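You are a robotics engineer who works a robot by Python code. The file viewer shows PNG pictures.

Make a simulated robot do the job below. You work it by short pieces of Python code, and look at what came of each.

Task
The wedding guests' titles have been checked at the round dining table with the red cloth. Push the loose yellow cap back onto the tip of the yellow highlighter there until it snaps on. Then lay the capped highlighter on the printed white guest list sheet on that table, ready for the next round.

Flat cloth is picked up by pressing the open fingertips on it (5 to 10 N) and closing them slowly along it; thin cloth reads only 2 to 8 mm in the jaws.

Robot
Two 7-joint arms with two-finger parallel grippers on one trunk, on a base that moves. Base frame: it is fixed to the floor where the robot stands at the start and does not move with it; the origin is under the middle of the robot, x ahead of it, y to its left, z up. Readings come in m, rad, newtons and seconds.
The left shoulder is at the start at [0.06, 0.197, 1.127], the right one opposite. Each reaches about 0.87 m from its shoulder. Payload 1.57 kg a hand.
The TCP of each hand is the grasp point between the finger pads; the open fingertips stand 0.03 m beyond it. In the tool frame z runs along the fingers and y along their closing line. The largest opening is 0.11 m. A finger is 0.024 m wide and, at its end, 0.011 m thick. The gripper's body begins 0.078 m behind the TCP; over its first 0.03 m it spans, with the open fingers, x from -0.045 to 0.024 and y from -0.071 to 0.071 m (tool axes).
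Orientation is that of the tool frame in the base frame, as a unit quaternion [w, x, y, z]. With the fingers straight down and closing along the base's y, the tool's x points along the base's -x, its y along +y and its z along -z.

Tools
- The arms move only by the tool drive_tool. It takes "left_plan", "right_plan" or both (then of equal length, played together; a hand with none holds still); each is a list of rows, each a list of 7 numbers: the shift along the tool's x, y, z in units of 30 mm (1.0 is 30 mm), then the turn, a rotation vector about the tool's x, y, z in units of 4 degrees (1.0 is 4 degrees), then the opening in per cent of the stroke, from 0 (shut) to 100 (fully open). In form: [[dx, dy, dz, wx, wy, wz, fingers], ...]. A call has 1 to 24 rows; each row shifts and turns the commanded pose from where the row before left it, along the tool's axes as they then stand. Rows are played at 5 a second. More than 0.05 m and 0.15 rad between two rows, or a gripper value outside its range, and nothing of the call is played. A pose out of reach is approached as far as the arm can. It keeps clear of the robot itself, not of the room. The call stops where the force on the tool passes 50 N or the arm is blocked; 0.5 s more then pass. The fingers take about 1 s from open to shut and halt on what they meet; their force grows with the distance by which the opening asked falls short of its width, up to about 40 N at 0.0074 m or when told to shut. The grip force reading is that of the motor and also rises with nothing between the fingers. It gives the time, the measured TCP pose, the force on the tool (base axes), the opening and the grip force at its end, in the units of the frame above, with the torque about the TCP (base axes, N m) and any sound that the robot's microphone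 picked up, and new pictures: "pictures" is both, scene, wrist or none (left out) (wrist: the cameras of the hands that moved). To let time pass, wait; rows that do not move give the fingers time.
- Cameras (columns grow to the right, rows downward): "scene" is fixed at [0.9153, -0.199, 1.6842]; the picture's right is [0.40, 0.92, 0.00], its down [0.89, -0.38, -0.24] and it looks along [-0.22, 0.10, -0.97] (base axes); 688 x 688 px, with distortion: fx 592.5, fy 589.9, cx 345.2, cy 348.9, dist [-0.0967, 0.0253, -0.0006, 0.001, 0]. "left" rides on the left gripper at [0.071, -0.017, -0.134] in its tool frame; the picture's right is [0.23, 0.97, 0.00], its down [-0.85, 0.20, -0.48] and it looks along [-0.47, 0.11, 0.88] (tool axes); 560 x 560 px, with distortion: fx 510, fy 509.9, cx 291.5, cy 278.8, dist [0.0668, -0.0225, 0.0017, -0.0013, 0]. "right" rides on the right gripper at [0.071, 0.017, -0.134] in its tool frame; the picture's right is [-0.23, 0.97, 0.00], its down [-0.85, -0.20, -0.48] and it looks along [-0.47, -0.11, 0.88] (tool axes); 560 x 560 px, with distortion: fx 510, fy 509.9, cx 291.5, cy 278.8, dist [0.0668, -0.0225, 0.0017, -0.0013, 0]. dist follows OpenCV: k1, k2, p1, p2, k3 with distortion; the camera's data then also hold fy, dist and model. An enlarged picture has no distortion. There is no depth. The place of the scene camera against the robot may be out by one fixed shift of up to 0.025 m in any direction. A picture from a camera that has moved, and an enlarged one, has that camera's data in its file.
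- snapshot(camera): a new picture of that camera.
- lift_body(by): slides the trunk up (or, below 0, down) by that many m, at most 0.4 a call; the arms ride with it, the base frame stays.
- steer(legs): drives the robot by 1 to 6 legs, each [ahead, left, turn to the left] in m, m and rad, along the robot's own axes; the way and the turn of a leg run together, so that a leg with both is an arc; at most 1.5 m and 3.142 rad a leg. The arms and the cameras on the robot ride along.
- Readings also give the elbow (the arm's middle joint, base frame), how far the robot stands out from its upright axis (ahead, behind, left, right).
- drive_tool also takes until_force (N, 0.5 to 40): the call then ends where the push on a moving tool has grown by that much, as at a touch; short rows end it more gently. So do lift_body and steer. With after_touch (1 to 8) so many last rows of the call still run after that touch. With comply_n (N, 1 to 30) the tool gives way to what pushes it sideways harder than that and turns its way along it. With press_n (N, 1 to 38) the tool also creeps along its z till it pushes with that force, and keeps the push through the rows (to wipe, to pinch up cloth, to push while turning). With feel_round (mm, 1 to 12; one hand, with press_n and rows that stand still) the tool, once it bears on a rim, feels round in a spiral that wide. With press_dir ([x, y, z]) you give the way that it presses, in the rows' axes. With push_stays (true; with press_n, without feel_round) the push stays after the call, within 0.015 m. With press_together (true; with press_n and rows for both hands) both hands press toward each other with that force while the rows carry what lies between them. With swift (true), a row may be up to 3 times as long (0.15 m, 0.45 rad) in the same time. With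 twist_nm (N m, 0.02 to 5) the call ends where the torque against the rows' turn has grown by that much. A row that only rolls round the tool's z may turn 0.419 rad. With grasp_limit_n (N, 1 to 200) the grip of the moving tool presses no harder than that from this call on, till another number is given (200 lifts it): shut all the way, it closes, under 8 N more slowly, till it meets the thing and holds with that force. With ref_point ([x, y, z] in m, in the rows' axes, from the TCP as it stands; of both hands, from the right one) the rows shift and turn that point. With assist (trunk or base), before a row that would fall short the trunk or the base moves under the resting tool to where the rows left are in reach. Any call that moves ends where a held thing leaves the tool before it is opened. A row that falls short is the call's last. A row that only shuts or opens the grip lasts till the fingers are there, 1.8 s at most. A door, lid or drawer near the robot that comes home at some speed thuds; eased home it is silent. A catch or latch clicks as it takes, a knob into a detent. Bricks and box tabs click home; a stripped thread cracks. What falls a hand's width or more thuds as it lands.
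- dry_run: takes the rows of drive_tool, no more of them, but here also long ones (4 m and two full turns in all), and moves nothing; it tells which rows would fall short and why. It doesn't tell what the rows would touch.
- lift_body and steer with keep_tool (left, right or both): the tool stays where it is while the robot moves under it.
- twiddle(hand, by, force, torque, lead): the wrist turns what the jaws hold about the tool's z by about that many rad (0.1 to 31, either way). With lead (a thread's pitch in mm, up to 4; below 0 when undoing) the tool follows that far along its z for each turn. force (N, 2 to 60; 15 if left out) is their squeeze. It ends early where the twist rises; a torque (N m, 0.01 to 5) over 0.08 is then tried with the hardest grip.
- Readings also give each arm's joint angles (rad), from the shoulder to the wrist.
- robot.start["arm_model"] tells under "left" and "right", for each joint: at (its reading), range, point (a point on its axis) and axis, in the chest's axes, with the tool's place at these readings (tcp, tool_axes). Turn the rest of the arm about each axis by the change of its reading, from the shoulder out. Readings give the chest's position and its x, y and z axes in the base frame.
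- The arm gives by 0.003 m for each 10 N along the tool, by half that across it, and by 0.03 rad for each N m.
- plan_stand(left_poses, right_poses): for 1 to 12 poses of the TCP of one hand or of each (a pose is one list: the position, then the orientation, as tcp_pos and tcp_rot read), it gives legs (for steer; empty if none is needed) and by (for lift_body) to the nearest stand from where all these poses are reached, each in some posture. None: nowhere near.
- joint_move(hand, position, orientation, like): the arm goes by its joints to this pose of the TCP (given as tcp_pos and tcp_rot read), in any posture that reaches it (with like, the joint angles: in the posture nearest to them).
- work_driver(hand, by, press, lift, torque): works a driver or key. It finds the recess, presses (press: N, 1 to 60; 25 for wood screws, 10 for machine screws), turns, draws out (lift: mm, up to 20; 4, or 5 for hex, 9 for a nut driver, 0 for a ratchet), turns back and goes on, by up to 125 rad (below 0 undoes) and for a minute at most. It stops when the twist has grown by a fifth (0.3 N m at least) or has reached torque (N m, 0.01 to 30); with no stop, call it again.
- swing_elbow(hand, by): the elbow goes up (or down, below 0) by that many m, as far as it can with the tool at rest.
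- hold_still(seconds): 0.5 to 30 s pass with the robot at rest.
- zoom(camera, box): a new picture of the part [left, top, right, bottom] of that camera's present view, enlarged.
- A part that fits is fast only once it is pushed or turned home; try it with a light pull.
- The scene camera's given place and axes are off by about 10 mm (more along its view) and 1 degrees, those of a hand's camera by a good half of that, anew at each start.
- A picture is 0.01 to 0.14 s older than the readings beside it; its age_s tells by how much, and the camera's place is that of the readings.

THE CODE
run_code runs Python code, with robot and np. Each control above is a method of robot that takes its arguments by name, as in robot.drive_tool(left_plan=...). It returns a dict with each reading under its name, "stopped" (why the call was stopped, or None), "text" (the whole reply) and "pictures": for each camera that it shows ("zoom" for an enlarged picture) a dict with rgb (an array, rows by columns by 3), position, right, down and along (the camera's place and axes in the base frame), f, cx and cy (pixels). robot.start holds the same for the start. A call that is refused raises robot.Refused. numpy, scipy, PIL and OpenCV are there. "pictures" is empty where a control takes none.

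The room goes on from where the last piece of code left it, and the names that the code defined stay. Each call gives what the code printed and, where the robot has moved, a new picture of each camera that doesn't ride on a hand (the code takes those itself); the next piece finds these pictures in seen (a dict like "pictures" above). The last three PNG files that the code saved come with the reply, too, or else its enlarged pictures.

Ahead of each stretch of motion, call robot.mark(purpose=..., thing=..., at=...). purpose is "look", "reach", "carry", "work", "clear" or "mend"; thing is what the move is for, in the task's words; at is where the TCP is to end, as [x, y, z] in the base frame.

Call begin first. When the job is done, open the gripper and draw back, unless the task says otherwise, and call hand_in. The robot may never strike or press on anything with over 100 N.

Request:
begin()

```text
The code runs in /workdir/runs/start0.
time_s: 0.0
left_tcp_pos: [0.4454, 0.1887, 1.0245]
left_tcp_rot: [-0.001, 0.0, 1.0, 0.0]
left_wrist_force: [0.4, -0.1, 0.0]
left_moment: [0.03, 0.04, 0.02]
left_opening: 0.1102
left_grasp_force: 0.1
left_joint angles: [0.009, 0.25, 0.035, 1.939, -0.01, 0.951, 0.031]
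left_elbow: [0.1725, 0.1959, 1.4209]
right_tcp_pos: [0.3527, -0.1447, 1.0188]
right_tcp_rot: [-0.001, -0.001, 1.0, 0.0]
right_wrist_force: [-0.3, 0.2, 0.3]
right_moment: [0.03, -0.01, 0.03]
right_opening: 0.11
right_grasp_force: 0.0
right_joint angles: [-0.159, 0.007, 0.017, 2.276, 0.0, 0.859, 0.176]
right_elbow: [0.0965, -0.1896, 1.436]
trunk travel left (down, up): [-0.622, 0.368]
robot x, y, heading: [-0.0005, -0.0028, 0.002]
stands out: [0.491, 0.289, 0.265, 0.274]
chest position: [0.002, 0.0, 1.1261]
chest axes: [[1.0, 0.0, -0.0016], [0.0, 1.0, -0.0001], [0.0016, 0.0001, 1.0]]
at 0 s; pictures: scene
```

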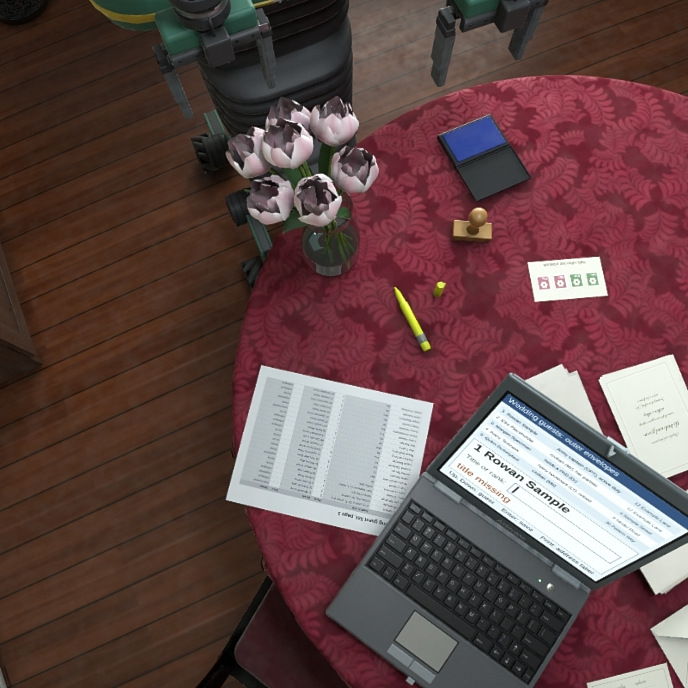

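```python
from PIL import Image
import json
print({k:(v if k not in('pictures','text') else None) for k,v in robot.start.items()})
p=robot.start['pictures']['scene']
print({k:v for k,v in p.items() if k!='rgb'})
z=robot.zoom(camera='scene',box=[365,260,480,375])
print(z['text'])
zs=z['pictures']['zoom']
print({k:v for k,v in zs.items() if k!='rgb'})
Image.fromarray(zs['rgb']).save('z.png')
for c in ['left','right']:
    s=robot.snapshot(camera=c)
    print(s['text'])
    print({k:v for k,v in s['pictures'][c].items() if k!='rgb'})
    Image.fromarray(s['pictures'][c]['rgb']).save(c+'.png')
```

```text
{'stopped': None, 'text': None, 'time_s': 0.0, 'left_tcp_pos': [0.4454, 0.1887, 1.0245], 'left_tcp_rot': [-0.001, 0.0, 1.0, 0.0], 'left_wrist_force': [0.4, -0.1, 0.0], 'left_moment': [0.03, 0.04, 0.02], 'left_opening': 0.1102, 'left_grasp_force': 0.1, 'left_joint angles': [0.009, 0.25, 0.035, 1.939, -0.01, 0.951, 0.031], 'left_elbow': [0.1725, 0.1959, 1.4209], 'right_tcp_pos': [0.3527, -0.1447, 1.0188], 'right_tcp_rot': [-0.001, -0.001, 1.0, 0.0], 'right_wrist_force': [-0.3, 0.2, 0.3], 'right_moment': [0.03, -0.01, 0.03], 'right_opening': 0.11, 'right_grasp_force': 0.0, 'right_joint angles': [-0.159, 0.007, 0.017, 2.276, 0.0, 0.859, 0.176], 'right_elbow': [0.0965, -0.1896, 1.436], 'trunk travel left (down, up)': [-0.622, 0.368], 'robot x, y, heading': [-0.0005, -0.0028, 0.002], 'stands out': [0.491, 0.289, 0.265, 0.274], 'chest position': [0.002, 0.0, 1.1261], 'chest axes': [[1.0, 0.0, -0.0016], [0.0, 1.0, -0.0001], [0.0016, 0.0001, 1.0]], 'pictures': None, 'arm_model': {'left': {'at': [0.00873, 0.25028, 0.03526, 1.93993, -0.01082, 0.95103, 0.03176], 'range': [[-2.25147, 2.25147], [-0.31416, 2.70526], [-2.56563, 2.56563], [0.03491, 2.56563], [-2.86234, 2.86234], [-2.00713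, 2.00713], [-3.00197, 3.00197]], 'point': [[0.0583, 0.1971, -0.0989], [0.0582, 0.1971, 0.0011], [0.0811, 0.1972, 0.0914], [0.169, 0.1967, 0.2934], [0.2702, 0.1939, 0.265], [0.4416, 0.1885, 0.1432], [0.4418, 0.1885, 0.0732]], 'axis': [[-0.0016, -0.0001, 1.0], [-0.0087, 1.0, 0.0001], [-0.2461, -0.002, -0.9692], [0.0255, 0.9996, -0.0086], [-0.8149, 0.0258, 0.5791], [0.0317, 0.9995, 0.0002], [-0.0022, -0.0001, 1.0]], 'slides': [False, False, False, False, False, False, False], 'tcp': [0.4422, 0.1885, -0.0998], 'tool_axes': [[-1.0, 0.0, -0.0022], [0.0, 1.0, 0.0001], [0.0022, 0.0001, -1.0]]}, 'right': {'at': [-0.15935, 0.00646, 0.01658, 2.27678, -0.00035, 0.858, 0.1761], 'range': [[-2.25147, 2.25147], [-0.31416, 2.70526], [-2.56563, 2.56563], [0.03491, 2.56563], [-2.86234, 2.86234], [-2.00713, 2.00713], [-3.00197, 3.00197]], 'point': [[0.0583, -0.1973, -0.099], [0.0582, -0.1973, 0.001], [0.0586, -0.1972, 0.0942], [0.0945, -0.1908, 0.3115], [0.1912, -0.1737, 0.2738], [0.3482, -0.1457, 0.1366], [0.3484, -0.1457, 0.0666]], 'axis': [[0.0016, 0.0001, -1.0], [-0.1587, 0.9873, -0.0001], [0.0047, 0.0009, 1.0], [-0.1751, 0.9846, -0.0001], [0.7462, 0.1327, -0.6523], [-0.1753, 0.9845, -0.0003], [0.0022, 0.0001, -1.0]], 'slides': [False, False, False, False, False, False, False], 'tcp': [0.3487, -0.1457, -0.1064], 'tool_axes': [[-1.0, -0.0001, -0.0022], [-0.0001, 1.0, 0.0001], [0.0022, 0.0001, -1.0]]}}}
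{'position': array([ 0.9153, -0.199 ,  1.6842]), 'right': array([0.3955, 0.9185, 0.    ]), 'down': array([ 0.8905, -0.3835, -0.2448]), 'along': array([-0.2248,  0.0968, -0.9696]), 'f': 592.5, 'cx': 345.2, 'cy': 348.9, 'fy': 589.9, 'dist': array([-0.0967,  0.0253, -0.0006,  0.001 ,  0.    ]), 'model': 'radial', 'age_s': 0.058}
5.92 times; it has an f, cx and cy of its own
{'position': array([ 0.9153, -0.199 ,  1.6842]), 'right': array([0.3955, 0.9185, 0.    ]), 'down': array([ 0.8905, -0.3835, -0.2448]), 'along': array([-0.2248,  0.0968, -0.9696]), 'f': 3509.4, 'cx': -116.4, 'cy': 531.9, 'age_s': 0.058}
taken
{'position': array([0.3745, 0.1728, 1.158 ]), 'right': array([-2.264e-01,  9.740e-01, -7.000e-04]), 'down': array([0.8553, 0.1992, 0.4783]), 'along': array([ 0.466 ,  0.1077, -0.8782]), 'f': 510.0, 'cx': 291.5, 'cy': 278.8, 'fy': 509.9, 'dist': array([ 0.0668, -0.0225,  0.0017, -0.0013,  0.    ]), 'model': 'radial', 'age_s': 0.048}
taken
{'position': array([ 0.2804, -0.1293,  1.1507]), 'right': array([ 0.2267,  0.974 , -0.0023]), 'down': array([ 0.8559, -0.1982,  0.4778]), 'along': array([ 0.4648, -0.1103, -0.8785]), 'f': 510.0, 'cx': 291.5, 'cy': 278.8, 'fy': 509.9, 'dist': array([ 0.0668, -0.0225,  0.0017, -0.0013,  0.    ]), 'model': 'radial', 'age_s': 0.032}
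at 0 s; pictures: z.png, left.png, right.png
```

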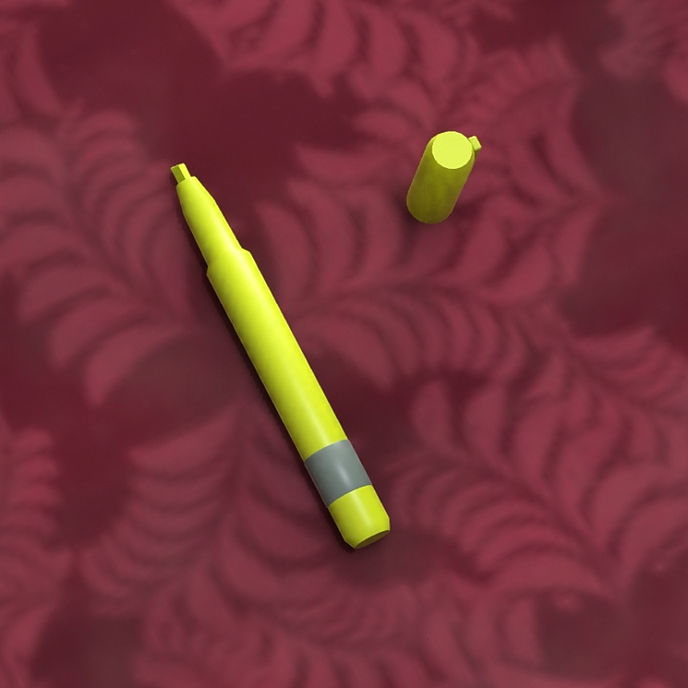

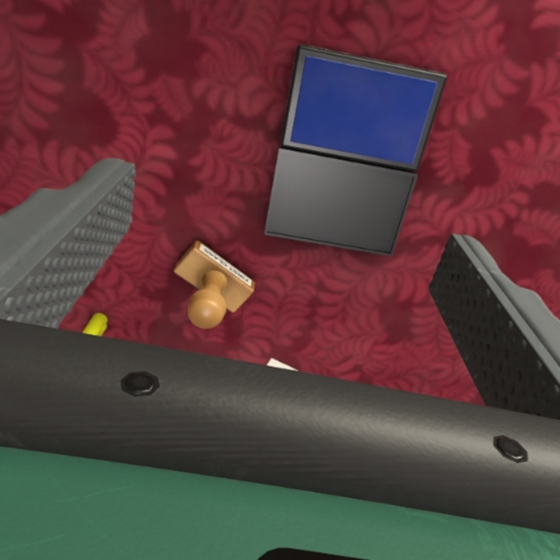

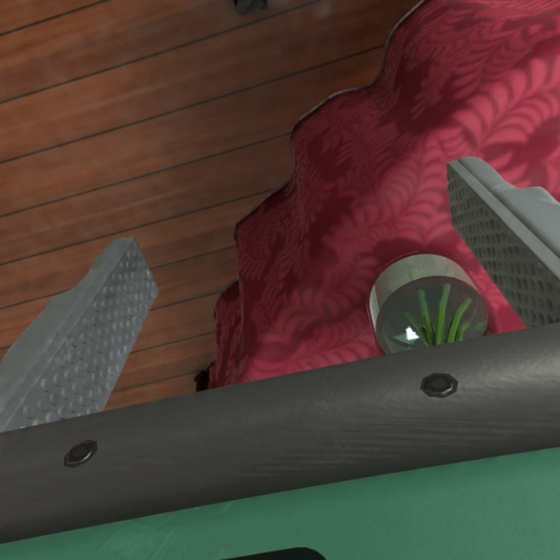

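```python
import cv2
from scipy.spatial.transform import Rotation as R
def ray(p,u,v):
    fx=p['f']; fy=p.get('fy',fx)
    if p.get('dist') is not None:
        K=np.array([[fx,0,p['cx']],[0,fy,p['cy']],[0,0,1]])
        x,y=cv2.undistortPoints(np.array([[[u,v]]],float),K,np.array(p['dist']))[0,0]
    else:
        x,y=(u-p['cx'])/fx,(v-p['cy'])/fy
    d=np.array(p['right'])*x+np.array(p['down'])*y+np.array(p['along'])
    return np.array(p['position']),d/np.linalg.norm(d)
def onz(p,u,v,z):
    o,d=ray(p,u,v); return o+d*(z-o[2])/d[2]
def tri(*rays):
    A=np.zeros((3,3));b=np.zeros(3)
    for o,d in rays:
        M=np.eye(3)-np.outer(d,d);A+=M;b+=M@o
    x=np.linalg.solve(A,b)
    return x,[float(np.linalg.norm(np.cross(x-o,d))) for o,d in rays]
def proj(p,X):
    X=np.array(X)-p['position']
    c=np.array([X@p['right'],X@p['down'],X@p['along']])
    fx=p['f']; fy=p.get('fy',fx)
    K=np.array([[fx,0,p['cx']],[0,fy,p['cy']],[0,0,1]])
    d=np.array(p['dist']) if p.get('dist') is not None else np.zeros(5)
    return cv2.projectPoints(c.reshape(1,1,3),np.zeros(3),np.zeros(3),K,d)[0][0,0]
def zoom(cam,box,name):
    z=robot.zoom(camera=cam,box=box)['pictures']['zoom']
    Image.fromarray(z['rgb']).save(name)
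    return z
np.set_printoptions(precision=4,suppress=True)
Z0=zs
S0=robot.start['pictures']['scene']
Za=zoom('scene',[420,100,580,260],'a.png')
Zb=zoom('left',[160,30,460,330],'b.png')
Zc=zoom('left',[40,280,140,380],'c.png')
```

```text
at 0 s; pictures: a.png, b.png, c.png
```

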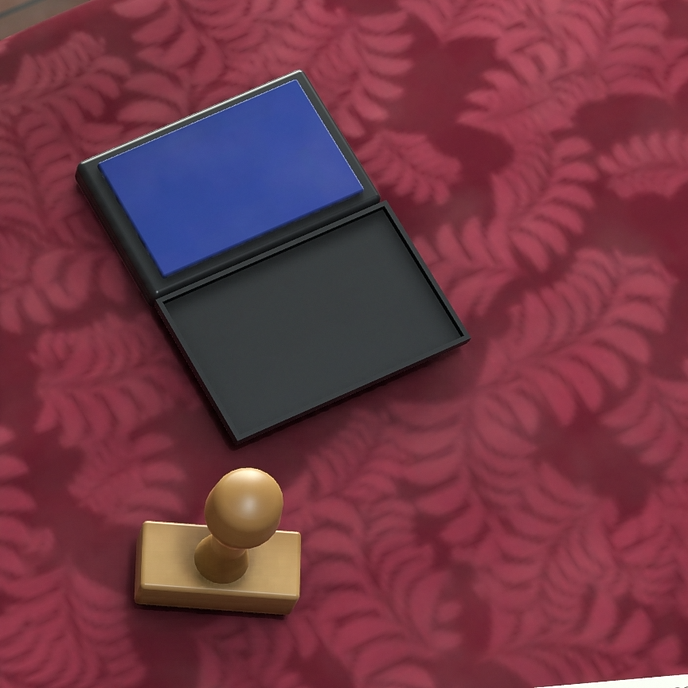

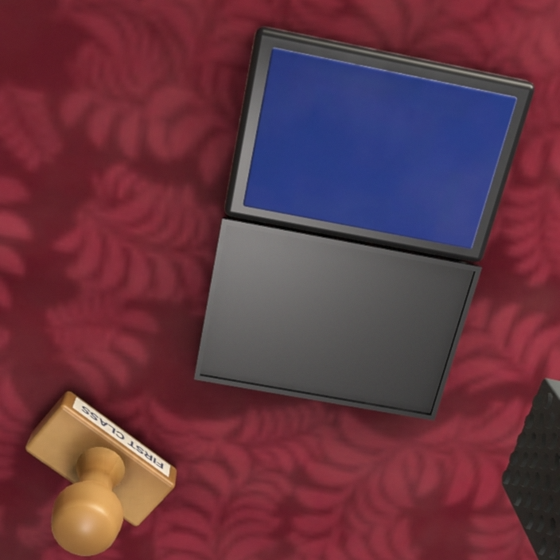

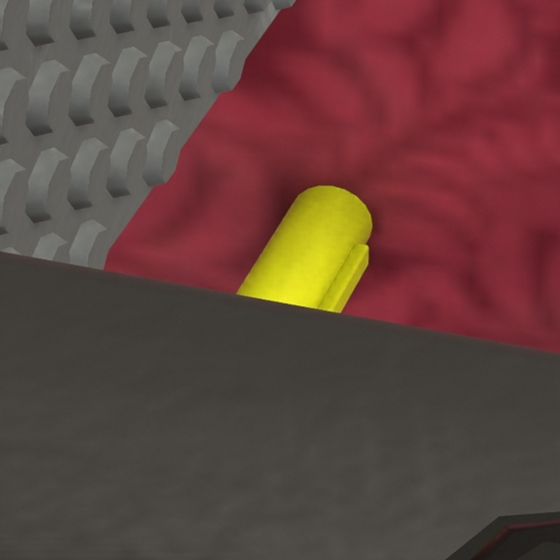

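```python
pairs=[((99,163),(273,47)),((297,80),(517,97)),((363,189),(472,248)),((164,275),(244,205)),((236,444),(194,379)),((470,340),(436,418)),((245,507),(87,520))]
for a,b in pairs:
    print(tri(ray(Za,*a),ray(Zb,*b)))
print('cap base',tri(ray(Z0,430,201),ray(Zc,333,222)))
for z in (0.74,0.75,0.76,0.77):
    print(z,'tip',onz(Z0,178,166,z+.008),'end',onz(Z0,372,538,z+.008),'capbase',onz(Z0,430,201,z),onz(Zc,333,222,z))
Zd=zoom('scene',[200,70,420,290],'a.png')
Ze=zoom('right',[340,220,520,400],'b.png')
Zf=zoom('scene',[210,340,450,580],'c.png')
```

```text
(array([0.4098, 0.1969, 0.7767]), [0.008051460996833886, 0.008051460996833966])
(array([0.4054, 0.2938, 0.7704]), [0.008880440706822, 0.008880440706822071])
(array([0.4646, 0.2965, 0.7697]), [0.008171493503760454, 0.008171493503760304])
(array([0.4684, 0.1997, 0.7743]), [0.0078044087245968214, 0.007804408724596835])
(array([0.549 , 0.1954, 0.7684]), [0.007292891425600401, 0.007292891425600252])
(array([0.5445, 0.3085, 0.7636]), [0.007709707797121374, 0.007709707797121291])
(array([0.5966, 0.1626, 0.8237]), [0.007025588457110463, 0.007025588457110498])
cap base (array([0.671 , 0.065 , 0.7597]), [0.00621210777768573, 0.00621210777768573])
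0.74 tip [0.6332 0.0131 0.748 ] end [0.753  0.0172 0.748 ] capbase [0.6687 0.0763 0.74  ] [0.6818 0.0543 0.74  ]
0.75 tip [0.6362 0.0108 0.758 ] end [0.7547 0.0148 0.758 ] capbase [0.6713 0.0734 0.75  ] [0.6744 0.0571 0.75  ]
0.76 tip [0.6392 0.0085 0.768 ] end [0.7564 0.0125 0.768 ] capbase [0.6739 0.0705 0.76  ] [0.6671 0.06   0.76  ]
0.77 tip [0.6422 0.0063 0.778 ] end [0.7582 0.0102 0.778 ] capbase [0.6766 0.0675 0.77  ] [0.6597 0.0628 0.77  ]
at 0 s; pictures: a.png, b.png, c.png
```

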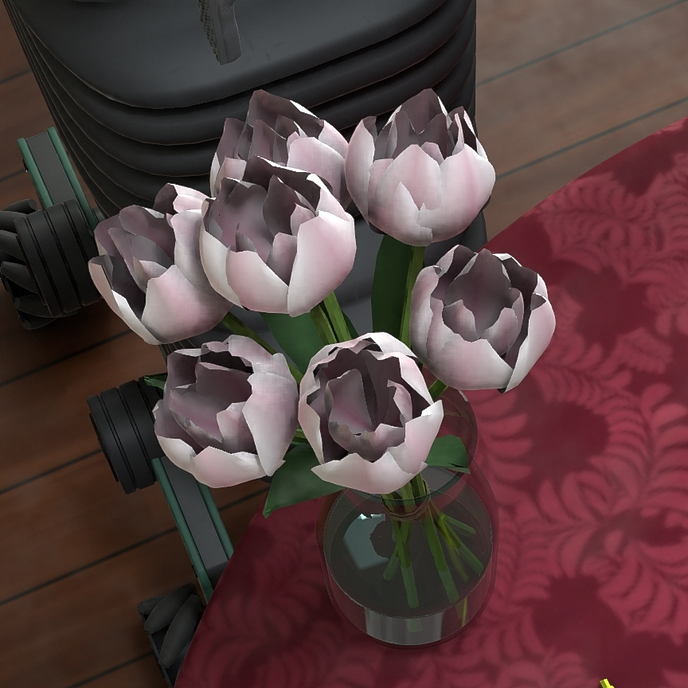

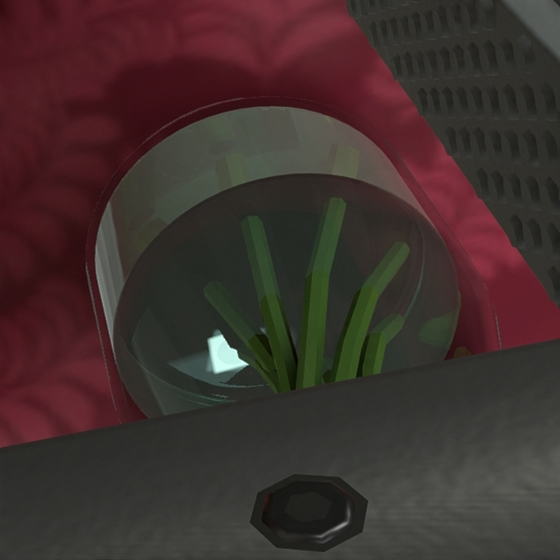

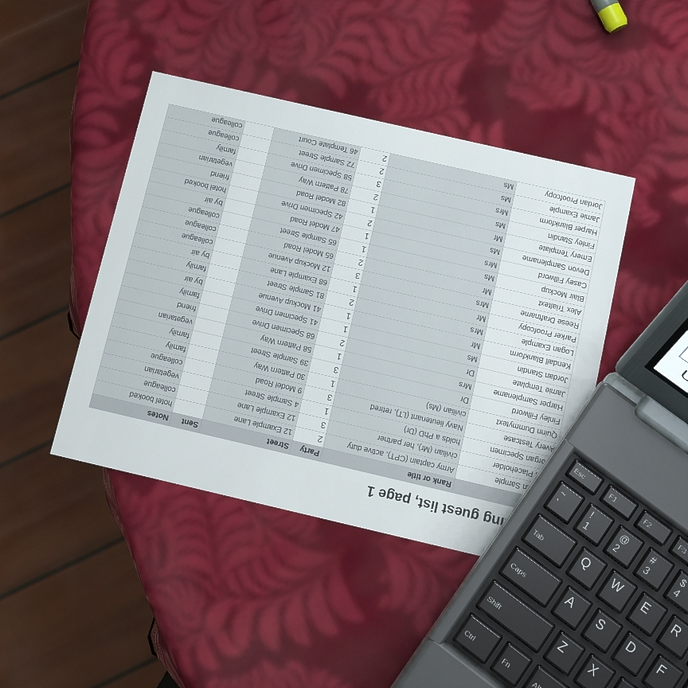

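```python
H=0.757
edge=[(687,90),(620,79),(560,76),(500,82),(440,98),(380,128),(270,255),(245,320),(234,380),(240,510),(270,580),(300,635),(350,685)]
P=np.array([onz(S0,*e,H)[:2] for e in edge]);print(P)
A=np.c_[2*P,np.ones(len(P))];s=np.linalg.lstsq(A,(P**2).sum(1),rcond=None)[0];print('table',s[:2],np.sqrt(s[2]+s[0]**2+s[1]**2))
print('sheet',[onz(Zf,*e,H) for e in [(153,71),(635,178),(51,454),(480,556),(350,320)]])
print('laptop base',[onz(S0,*e,H+.02) for e in [(422,474),(327,612),(590,592)]])
for z in (0.9,0.95,0.98,1.0,1.02): print('laptop top',z,onz(S0,511,374,z),onz(S0,687,497,z))
print('vase base',onz(Zd,408,575,H),onz(Ze,265,240,H))
print('vase water',tri(ray(Zd,408,545),ray(Ze,287,315)))
for z in (0.88,0.92,0.96): print('vase rim',z,onz(Zd,402,440,z))
fl=[(280,160),(420,165),(160,262),(278,235),(483,318),(228,410),(368,410)]
for z in (1.0,1.05,1.1): print(z,[onz(Zd,*f,z)[:2] for f in fl])
print('stamp',onz(S0,472,233,H),'card',onz(S0,567,279,H))
print('chair',[onz(S0,*e,0.45) for e in [(268,578),(235,680)]],[onz(S0,*e,0.0) for e in [(268,578),(200,680),(40,365),(0,250),(0,385)]])
print('wheels',[onz(S0,*e,0.08) for e in [(205,152),(237,205),(252,270)]])
Zg=zoom('scene',[0,340,348,688],'a.png')
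Zh=zoom('scene',[0,0,348,348],'b.png')
Zi=zoom('scene',[340,340,688,688],'c.png')
```

```text
[[ 0.4878  0.6962]
 [ 0.4183  0.5845]
 [ 0.3697  0.4783]
 [ 0.3393  0.3646]
 [ 0.3288  0.244 ]
 [ 0.3451  0.1149]
 [ 0.4992 -0.1581]
 [ 0.5903 -0.238 ]
 [ 0.6773 -0.2902]
 [ 0.8707 -0.3546]
 [ 0.984  -0.3509]
 [ 1.0739 -0.3398]
 [ 1.1669 -0.3001]]
table [0.946  0.2674] 0.618388444462734
sheet [array([ 0.672, -0.241,  0.757]), array([ 0.8372, -0.0137,  0.757 ]), array([ 0.8483, -0.369 ,  0.757 ]), array([ 0.9883, -0.177 ,  0.757 ]), array([ 0.8464, -0.1922,  0.757 ])]
laptop base [array([ 0.9302, -0.0794,  0.777 ]), array([ 1.0563, -0.2885,  0.777 ]), array([1.188 , 0.0756, 0.777 ])]
laptop top 0.9 [0.8552 0.0724 0.9   ] [1.1002 0.2153 0.9   ]
laptop top 0.95 [0.859  0.0551 0.95  ] [1.0884 0.1889 0.95  ]
laptop top 0.98 [0.8613 0.0447 0.98  ] [1.0814 0.173  0.98  ]
laptop top 1.0 [0.8628 0.0378 1.    ] [1.0766 0.1624 1.    ]
laptop top 1.02 [0.8644 0.0308 1.02  ] [1.0719 0.1519 1.02  ]
vase base [ 0.536  -0.0635  0.757 ] [ 0.5335 -0.0674  0.757 ]
vase water (array([ 0.5351, -0.066 ,  0.7933]), [0.003865900236594033, 0.0038659002365940376])
vase rim 0.88 [ 0.519  -0.0562  0.88  ]
vase rim 0.92 [ 0.5387 -0.0633  0.92  ]
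vase rim 0.96 [ 0.5584 -0.0704  0.96  ]
1.0 [array([ 0.4326, -0.0742]), array([ 0.4592, -0.0187]), array([ 0.4589, -0.1408]), array([ 0.4668, -0.089 ]), array([ 0.539 , -0.0233]), array([ 0.5362, -0.1397]), array([ 0.5596, -0.0853])]
1.05 [array([ 0.4678, -0.0834]), array([ 0.4925, -0.0319]), array([ 0.4923, -0.145 ]), array([ 0.4996, -0.097 ]), array([ 0.5665, -0.0362]), array([ 0.5639, -0.144 ]), array([ 0.5856, -0.0936])]
1.1 [array([ 0.5031, -0.0925]), array([ 0.5259, -0.0451]), array([ 0.5256, -0.1493]), array([ 0.5324, -0.1051]), array([ 0.594, -0.049]), array([ 0.5916, -0.1483]), array([ 0.6116, -0.1019])]
stamp [0.5974 0.1741 0.757 ] card [0.7362 0.2855 0.757 ]
chair [array([ 1.0016, -0.4034,  0.45  ]), array([ 1.1555, -0.5356,  0.45  ])] [array([ 1.0331, -0.4779,  0.    ]), array([ 1.208, -0.745,  0.   ]), array([ 0.2099, -0.8892,  0.    ]), array([-0.208 , -0.9106,  0.    ]), array([ 0.2199, -1.0223,  0.    ])]
wheels [array([-0.2101, -0.1885,  0.08  ]), array([ 0.0035, -0.1605,  0.08  ]), array([ 0.2185, -0.1936,  0.08  ])]
at 0 s; pictures: a.png, b.png, c.png
```

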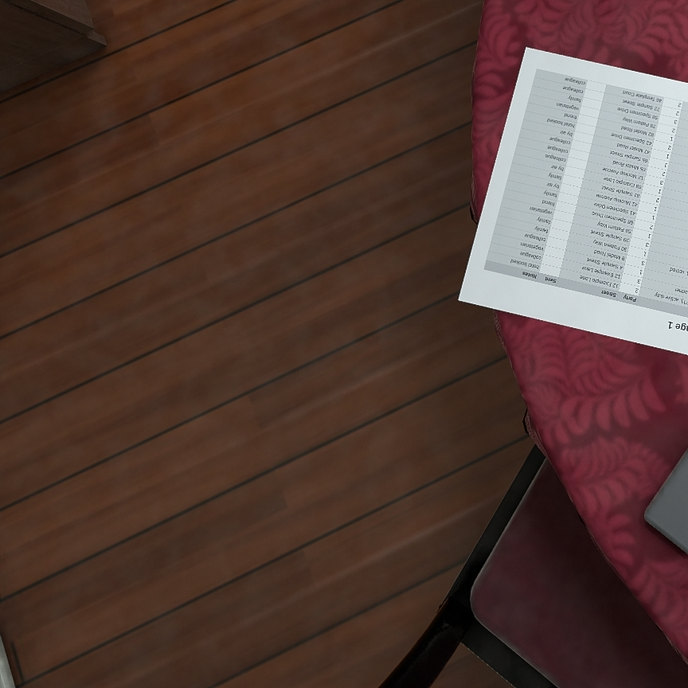

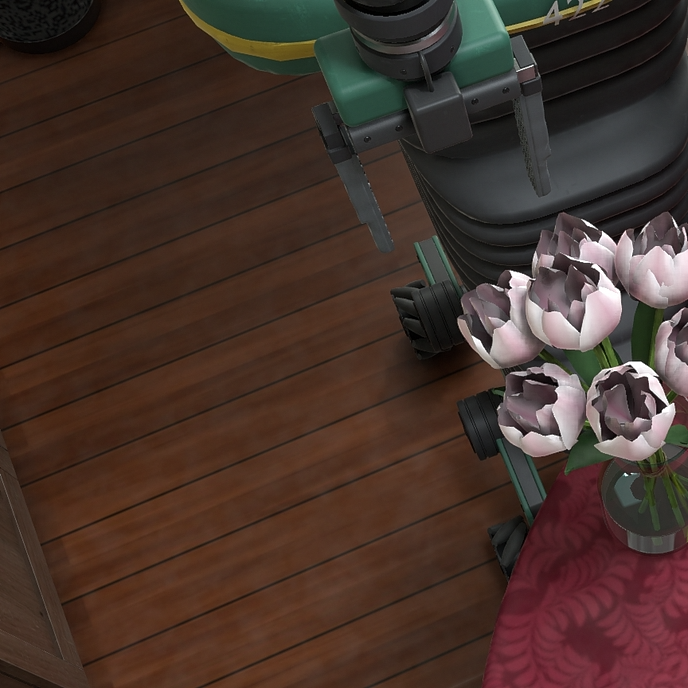

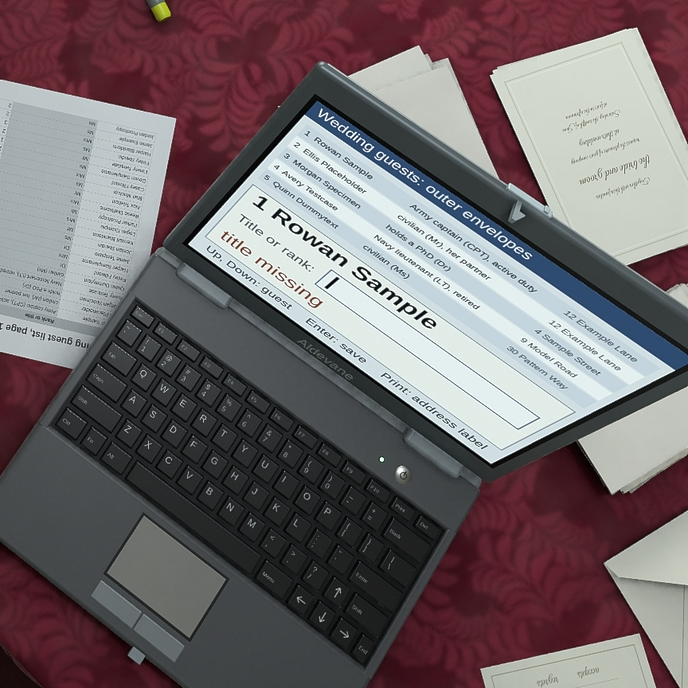

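```python
def rot(q): return R.from_quat([q[1],q[2],q[3],q[0]]).as_matrix()
def quat(M):
    q=R.from_matrix(M).as_quat(); return [float(q[3]),float(q[0]),float(q[1]),float(q[2])]
st=robot.start
def pose(r,h): return np.array(r[h+'_tcp_pos']),rot(r[h+'_tcp_rot'])
L0=robot.snapshot(camera='left')['pictures']['left'];R0=robot.snapshot(camera='right')['pictures']['right']
for h,pic in (('left',L0),('right',R0)):
    p,M=pose(st,h)
    print(h,'cam in tool',M.T@(pic['position']-p))
    for y in(-.055,.055):
        for x in (.012,-.012):
            X=p+M@np.array([x,y,.03])
            print(h,x,y,proj(pic,X),proj(S0,X))
for z in (0.6,0.7,0.8,0.9,1.0):
    print(z,[onz(Zh,*e,z)[:2] for e in [(402,140),(430,180),(480,203),(550,200),(620,175),(670,140),(687,100)]])
def sheet(ims,name):
    Image.fromarray(np.hstack(ims)).save(name)
La=zoom('left',[60,130,180,250],'a.png');Lb=zoom('left',[400,210,520,330],'a.png')
Ra=zoom('right',[70,215,190,335],'a.png');Rb=zoom('right',[410,135,530,255],'a.png')
sheet([La['rgb'],Lb['rgb']],'a.png');sheet([Ra['rgb'],Rb['rgb']],'b.png')
Sa=zoom('scene',[150,0,290,140],'c.png');Sb=zoom('scene',[420,0,560,140],'c.png');sheet([Sa['rgb'],Sb['rgb']],'c.png')
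```

```text
left cam in tool [ 0.0712 -0.0159 -0.1334]
left 0.012 -0.055 [133.1467 168.9319] [427.6939  72.171 ]
left -0.012 -0.055 [127.678  235.1704] [435.2149  85.276 ]
left 0.012 0.055 [451.7891 239.4428] [496.9461  48.3383]
left -0.012 0.055 [427.4462 297.1009] [504.8459  61.0242]
right cam in tool [ 0.0725  0.0155 -0.1318]
right 0.012 -0.055 [134.1137 245.0481] [181.2249 104.2085]
right -0.012 -0.055 [158.5373 302.6369] [186.6799 117.4992]
right 0.012 0.055 [454.2736 174.4277] [254.9775  77.0142]
right -0.012 0.055 [459.7004 240.5936] [261.0192  89.9175]
0.6 [array([-0.0731, -0.1291]), array([-0.0088, -0.1178]), array([ 0.0429, -0.0757]), array([ 0.071 , -0.0003]), array([0.0718, 0.0865]), array([0.0507, 0.1585]), array([0.0074, 0.1988])]
0.7 [array([ 0.018 , -0.1355]), array([ 0.0764, -0.1253]), array([ 0.1234, -0.0871]), array([ 0.1489, -0.0187]), array([0.1496, 0.0602]), array([0.1304, 0.1255]), array([0.0911, 0.1621])]
0.8 [array([ 0.1092, -0.142 ]), array([ 0.1616, -0.1328]), array([ 0.2039, -0.0984]), array([ 0.2268, -0.037 ]), array([0.2274, 0.0338]), array([0.2102, 0.0925]), array([0.1748, 0.1254])]
0.9 [array([ 0.2004, -0.1484]), array([ 0.2469, -0.1403]), array([ 0.2843, -0.1098]), array([ 0.3046, -0.0553]), array([0.3052, 0.0075]), array([0.2899, 0.0595]), array([0.2586, 0.0887])]
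1.0 [array([ 0.2915, -0.1549]), array([ 0.3321, -0.1478]), array([ 0.3648, -0.1212]), array([ 0.3825, -0.0736]), array([ 0.383 , -0.0188]), array([0.3697, 0.0266]), array([0.3423, 0.052 ])]
at 0 s; pictures: a.png, b.png, c.png
```

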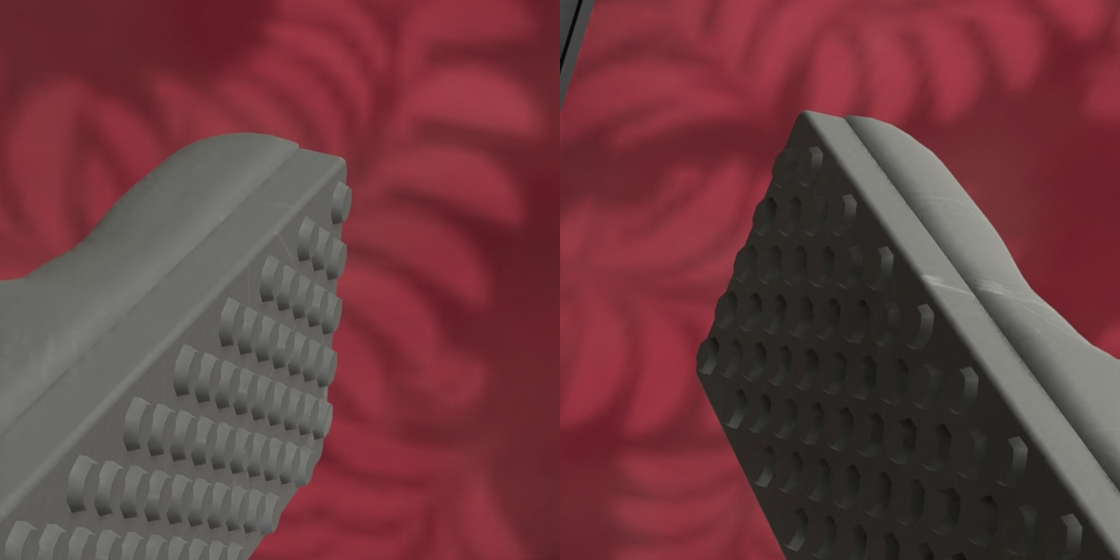

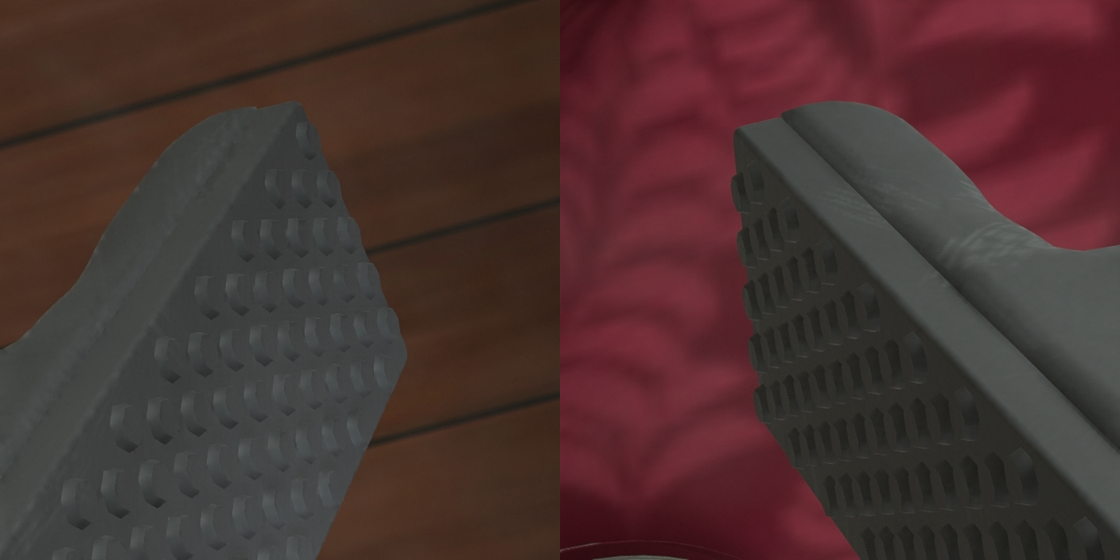

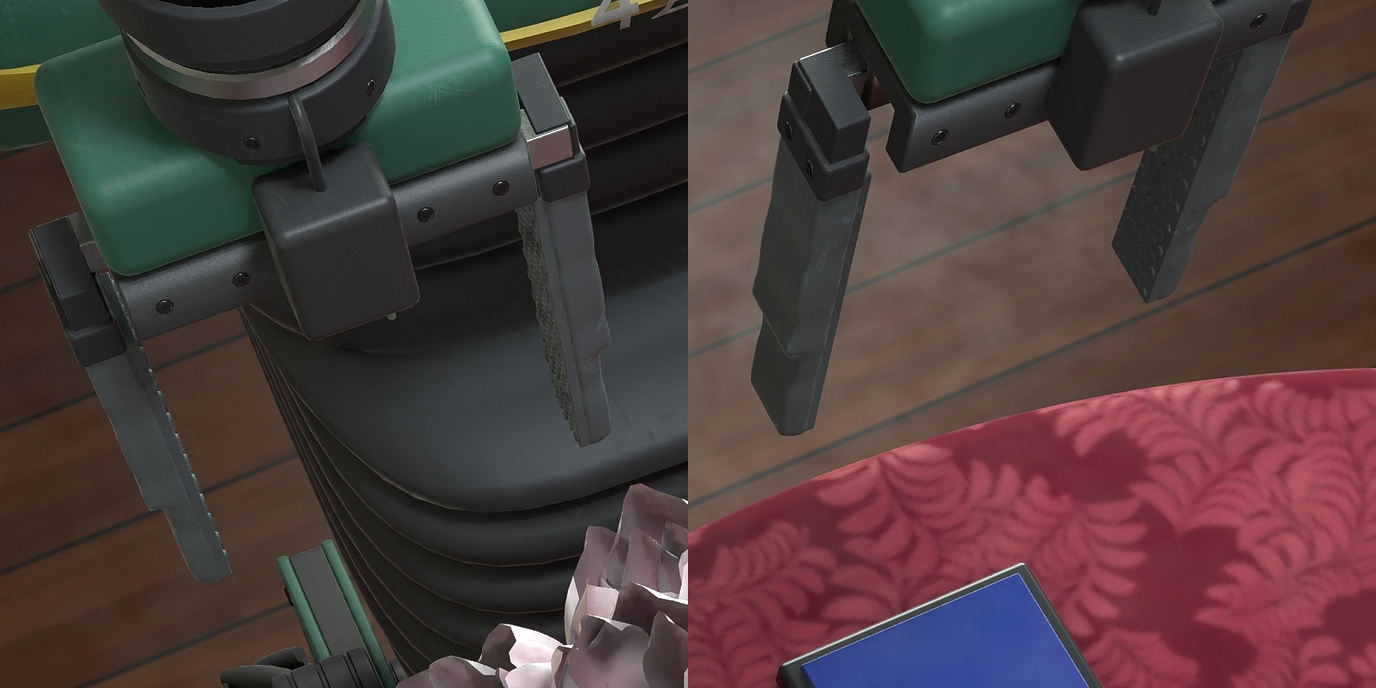

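```python
from scipy.optimize import least_squares
def corr(p,c):
    # c: 3 shift (m) + 3 rot (rad) in the camera's own axes
    A=np.array([p['right'],p['down'],p['along']]).T
    U,_,Vt=np.linalg.svd(A);A=U@Vt
    B=A@R.from_rotvec(c[3:]).as_matrix()
    q=dict(p);q['position']=np.array(p['position'])+A@c[:3];q['right'],q['down'],q['along']=B.T
    return q
def projN(p,X):
    X=np.atleast_2d(X)-p['position']
    x=X@p['right']/(X@p['along']);y=X@p['down']/(X@p['along'])
    if p.get('dist') is not None:
        k1,k2,p1,p2,k3=p['dist'];r2=x*x+y*y;k=1+k1*r2+k2*r2*r2
        x,y=x*k+2*p1*x*y+p2*(r2+2*x*x),y*k+p1*(r2+2*y*y)+2*p2*x*y
    return np.c_[p['f']*x+p['cx'],p.get('fy',p['f'])*y+p['cy']]
def ortho(p,x0,x1,y0,y1,z,res=0.001):
    xs=np.arange(x0,x1,res);ys=np.arange(y0,y1,res)
    X,Y=np.meshgrid(xs,ys,indexing='ij')
    uv=projN(p,np.c_[X.ravel(),Y.ravel(),np.full(X.size,z)]).astype(np.float32)
    return cv2.remap(p['rgb'],uv[:,0].reshape(X.shape),uv[:,1].reshape(X.shape),cv2.INTER_LINEAR)
def matches(pa,pb,box,z,res=0.001,w=22,s=25,step=20,th=0.75):
    a=ortho(pa,*box,z,res);b=ortho(pb,*box,z,res)
    def red(i): 
        i=i.astype(float);return (i[...,0]>1.5*i[...,1])&(i[...,0]>40)&(i[...,2]>0.9*i[...,1])
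    ma,mb=red(a),red(b)
    ga=a[...,0].astype(np.float32)+a[...,1];gb=b[...,0].astype(np.float32)+b[...,1]
    ga=cv2.GaussianBlur(ga,(0,0),.8)-cv2.GaussianBlur(ga,(0,0),8);gb=cv2.GaussianBlur(gb,(0,0),.8)-cv2.GaussianBlur(gb,(0,0),8)
    out=[]
    for i in range(w+s,a.shape[0]-w-s,step):
        for j in range(w+s,a.shape[1]-w-s,step):
            if ma[i-w-3:i+w+4,j-w-3:j+w+4].mean()<0.995: continue
            r=cv2.matchTemplate(gb[i-w-s:i+w+s+1,j-w-s:j+w+s+1],ga[i-w:i+w+1,j-w:j+w+1],cv2.TM_CCOEFF_NORMED)
            k,l=np.unravel_index(r.argmax(),r.shape)
            if r.max()<th or min(k,l)<1 or max(k,l)>=2*s: continue
            dk=.5*(r[k-1,l]-r[k+1,l])/(r[k-1,l]-2*r[k,l]+r[k+1,l]);dl=.5*(r[k,l-1]-r[k,l+1])/(r[k,l-1]-2*r[k,l]+r[k,l+1])
            Xa=[box[0]+i*res,box[2]+j*res,z];Xb=[box[0]+(i+k+dk-s)*res,box[2]+(j+l+dl-s)*res,z]
            if np.hypot(Xa[0]-.946,Xa[1]-.267)>0.585: continue
            out.append((projN(pa,Xa)[0],projN(pb,Xb)[0],np.array(Xb)-Xa))
    return out
Sw=zoom('scene',[230,60,640,470],'a.png')
mL=matches(L0,Sw,(0.3,0.75,-0.08,0.5),H);mR=matches(R0,Sw,(0.3,0.65,-0.25,0.15),H,w=14,step=10)
print(len(mL),len(mR),np.median([m[2] for m in mL],0),np.median([m[2] for m in mR],0))
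pl,Ml=pose(st,'left');pr,Mr=pose(st,'right')
Y=.0555
fix=[('left',La,(346,158),pl+Ml@[.012,-Y,.03]),('left',La,(331,440),pl+Ml@[-.012,-Y,.03]),('left',Lb,(243,110),pl+Ml@[.012,Y,.03]),('left',Lb,(137,368),pl+Ml@[-.012,Y,.03]),
('right',Ra,(301,102),pr+Mr@[.012,-Y,.03]),('right',Ra,(407,352),pr+Mr@[-.012,-Y,.03]),('right',Rb,(175,128),pr+Mr@[.012,Y,.03]),('right',Rb,(196,412),pr+Mr@[-.012,Y,.03]),
('scene',Sa,(231,577),pr+Mr@[-.012,-Y,.03]),('scene',Sa,(581,447),pr+Mr@[-.012,Y,.03]),('scene',Sb,(124,431),pl+Ml@[-.012,-Y,.03]),('scene',Sb,(458,303),pl+Ml@[-.012,Y,.03]),('scene',Sb,(424,246),pl+Ml@[.012,Y,.03])]
prs=[('left',L0,m[0],'scene',Sw,m[1]) for m in mL]+[('right',R0,m[0],'scene',Sw,m[1]) for m in mR]
def solve(x0=None):
    def res(x):
        C={'scene':x[:6],'left':x[6:12],'right':x[12:18]};h=x[18]
        r=list(x[:3]/.015)+list(x[3:6]/.015)+list(x[6:9]/.004)+list(x[9:12]/.008)+list(x[12:15]/.004)+list(x[15:18]/.008)
        cache={}
        def cc(n,p):
            if id(p) not in cache: cache[id(p)]=corr(p,C[n])
            return cache[id(p)]
        for n,p,uv,X in fix:
            o,d=ray(cc(n,p),*uv);r+=list(np.cross(X-o,d)/(.001 if n=='scene' else .0004))
        for na,pa,ua,nb,pb,ub in prs:
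            r+=list((onz(cc(na,pa),*ua,h)-onz(cc(nb,pb),*ub,h))[:2]/.001)
        return np.array(r)
    s=least_squares(res,np.r_[np.zeros(18),H] if x0 is None else x0,loss='soft_l1',x_scale=.01)
    return s
s=solve();x=s.x
C={'scene':x[:6],'left':x[6:12],'right':x[12:18]};print(C,x[18]);print(s.fun[18:18+39].reshape(-1,3),np.std(s.fun[57:]))
print('sd',np.sqrt(np.diag(np.linalg.inv(s.jac.T@s.jac))))
H=x[18]
Z0c=corr(Z0,C['scene'])
print('tip',onz(Z0c,178,166,H+.008),'end',onz(Z0c,372,538,H+.008),'capbase',onz(Z0c,430,201,H),onz(corr(Zc,C['left']),333,222,H))
for h in (.03,.035,.04,.045): print(h,onz(Z0c,452,150,H+h),onz(Z0c,476,144,H+h-.002))
```

```text
71 14 [0.0049 0.0153 0.    ] [0.0083 0.0082 0.    ]
{'scene': array([-0.0023, -0.0027,  0.0086,  0.0009, -0.0091, -0.0058]), 'left': array([-0.0009,  0.0037, -0.0033,  0.0054,  0.0015,  0.0022]), 'right': array([ 0.0017,  0.004 , -0.0056, -0.0038, -0.0036,  0.0111])} 0.7627841180161251
[[-1.2629 -1.1863 -0.1521]
 [ 0.3684  3.4056 -0.6146]
 [ 0.2661 -0.8818 -0.2867]
 [ 0.2893  0.7715  0.469 ]
 [-0.0026 -1.537   0.6589]
 [-0.2794  0.7709 -0.4682]
 [ 0.5985 -0.7411  0.0396]
 [-0.7416  2.8617  0.2904]
 [ 0.0003 -0.5577  0.0006]
 [ 0.6983  0.0585 -0.5445]
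 [-0.4896 -0.2988  0.1794]
 [ 0.2337  0.5488  0.2017]
 [ 0.0975 -0.6522 -0.4922]] 0.1200552652066178
sd [0.0035 0.0022 0.0023 0.0025 0.0033 0.0027 0.0008 0.0006 0.0006 0.0027
 0.0038 0.0027 0.0008 0.0009 0.0008 0.0043 0.0036 0.0055 0.0015]
tip [ 0.6322 -0.0021  0.7708] end [0.7481 0.0026 0.7708] capbase [0.6661 0.0592 0.7628] [0.6666 0.0595 0.7628]
0.03 [0.6634 0.0622 0.7928] [0.6638 0.0694 0.7908]
0.035 [0.6648 0.0607 0.7978] [0.6652 0.0679 0.7958]
0.04 [0.6661 0.0592 0.8028] [0.6665 0.0664 0.8008]
0.045 [0.6675 0.0577 0.8078] [0.6679 0.0649 0.8058]
at 0 s; pictures: a.png
```

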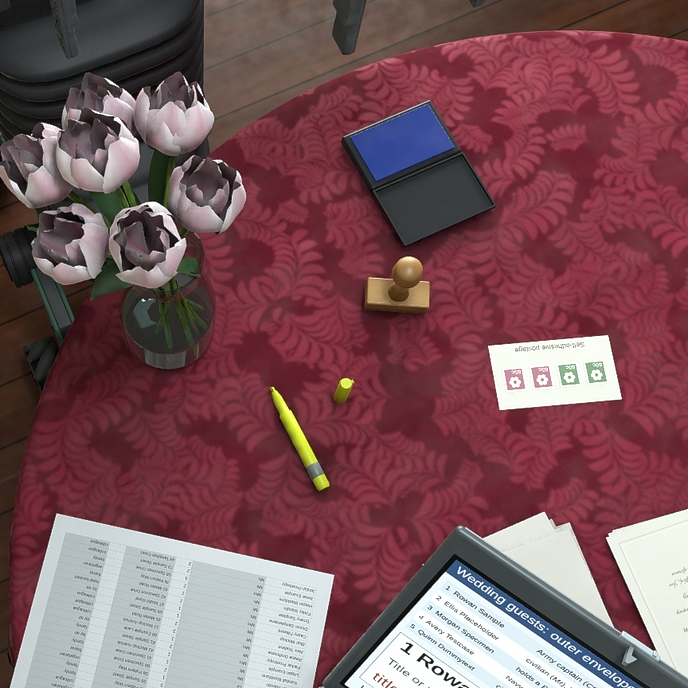

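```python
from scipy.spatial.transform import Slerp
def frame(az,tilt):
    # tool x (camera side) toward azimuth az; wrist leans toward az by tilt
    a=np.radians(az);t=np.radians(tilt);h=np.array([np.cos(a),np.sin(a),0]);u=np.array([0,0,1.])
    z=-h*np.sin(t)-u*np.cos(t);x=h*np.cos(t)-u*np.sin(t)
    return np.array([x,np.cross(z,x),z]).T
def ease(n,r=0.3):
    t=(np.arange(n)+.5)/n;v=np.minimum(1,np.minimum(t,1-t)/r);v=np.sin(v*np.pi/2)
    return np.cumsum(v)/v.sum()
def bez(P,s):
    P=[np.array(p,float) for p in P]
    def at(t):
        Q=P
        while len(Q)>1: Q=[a*(1-t)+b*t for a,b in zip(Q[:-1],Q[1:])]
        return Q[0]
    T=np.linspace(0,1,200);X=np.array([at(t) for t in T]);L=np.r_[0,np.cumsum(np.linalg.norm(np.diff(X,axis=0),axis=1))]
    if L[-1]<1e-9: return [P[0] for _ in s]
    return [at(np.interp(k*L[-1],L,T)) for k in s]
def path(P,M0,M1,g0,g1,n,rspan=(0,1),gspan=(0,1)):
    s=ease(n);X=bez(P,s);sl=Slerp([0,1],R.from_matrix([M0,M1]))
    f=lambda k,sp:float(np.clip((k-sp[0])/(sp[1]-sp[0]),0,1))
    return [(x,sl(f(k,rspan)).as_matrix(),g0+(g1-g0)*f(k,gspan)) for x,k in zip(X,s)]
def rows(p,M,W):
    out=[]
    for x,N,g in W:
        d=M.T@(x-p);w=R.from_matrix(M.T@N).as_rotvec()
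        assert np.linalg.norm(d)<.0495 and np.linalg.norm(w)<.149,(np.linalg.norm(d),np.linalg.norm(w))
        out.append([float(v) for v in np.r_[d/.03,np.degrees(w)/4,g]]);p,M=x,N
    return out
def show(r):
    global last
    last=r;print(r['text'])
last=st
CAP=np.array([0.6663,0.0593,H])
MLg=frame(113,20);PLg=CAP+[0,0,.025]-.016*MLg[:,2]
pre=PLg-.05*MLg[:,2]
p,M=pose(last,'left')
W=path([p,pre-.13*MLg[:,2],pre],M,MLg,100,36,14,rspan=(0,.95))
rw=rows(p,M,W)
print(robot.dry_run(left_plan=rw+[[0,0,.05/.03*.99,0,0,0,36]])['text'])
```

```text
every row is in reach
at 0 s; pictures: scene
```

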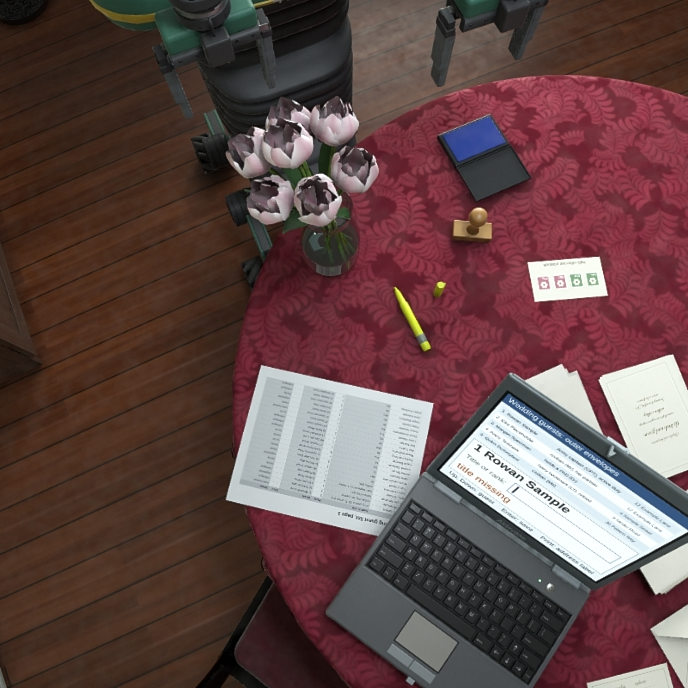

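```python
robot.mark(purpose='reach',thing='yellow cap',at=[float(v) for v in PLg])
r=robot.drive_tool(left_plan=rw,pictures='wrist');show(r)
cmdL=(pre,MLg)
r1=r
L1=robot.snapshot(camera='left')['pictures']['left'];Image.fromarray(L1['rgb']).save('a.png')
u=projN(corr(L1,C['left']),[CAP,CAP+[0,0,.04]]);print(u,pre)
c=u.mean(0).astype(int)
L1z=zoom('left',[int(c[0]-60),int(c[1]-60),int(c[0]+60),int(c[1]+60)],'b.png')
S1z=zoom('scene',[385,215,500,330],'c.png')
```

```text
time_s: 3.8
left_tcp_pos: [0.6568, 0.0798, 0.8513]
left_tcp_rot: [0.146, 0.543, 0.821, -0.094]
left_wrist_force: [-0.4, -0.3, -0.3]
left_moment: [-0.03, 0.02, 0.0]
left_opening: 0.0411
left_grasp_force: 0.0
left_joint angles: [0.131, 1.134, 0.398, 1.108, -0.061, 0.777, -1.112]
left_elbow: [0.356, 0.2216, 1.2273]
right_tcp_pos: [0.3528, -0.1448, 1.0188]
right_tcp_rot: [-0.001, -0.001, 1.0, 0.0]
right_wrist_force: [-0.4, -0.6, -1.0]
right_moment: [0.03, -0.02, 0.02]
right_opening: 0.11
right_grasp_force: 0.0
right_joint angles: [-0.159, 0.003, 0.017, 2.278, 0.0, 0.859, 0.176]
right_elbow: [0.0962, -0.1906, 1.4372]
left joints allow a turn about the tool's z of: [2.269, -4.538]
trunk travel left (down, up): [-0.622, 0.368]
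robot x, y, heading: [-0.0005, -0.0028, 0.002]
stands out: [0.707, 0.289, 0.288, 0.274]
chest position: [0.0015, 0.0006, 1.1263]
chest axes: [[1.0, 0.0, -0.0024], [0.0, 1.0, -0.0001], [0.0024, 0.0001, 1.0]]
[[299.2636 159.0356]
 [293.1704 217.0533]] [0.6575 0.0801 0.8498]
at 4 s; pictures: scene, a.png, b.png, c.png
```

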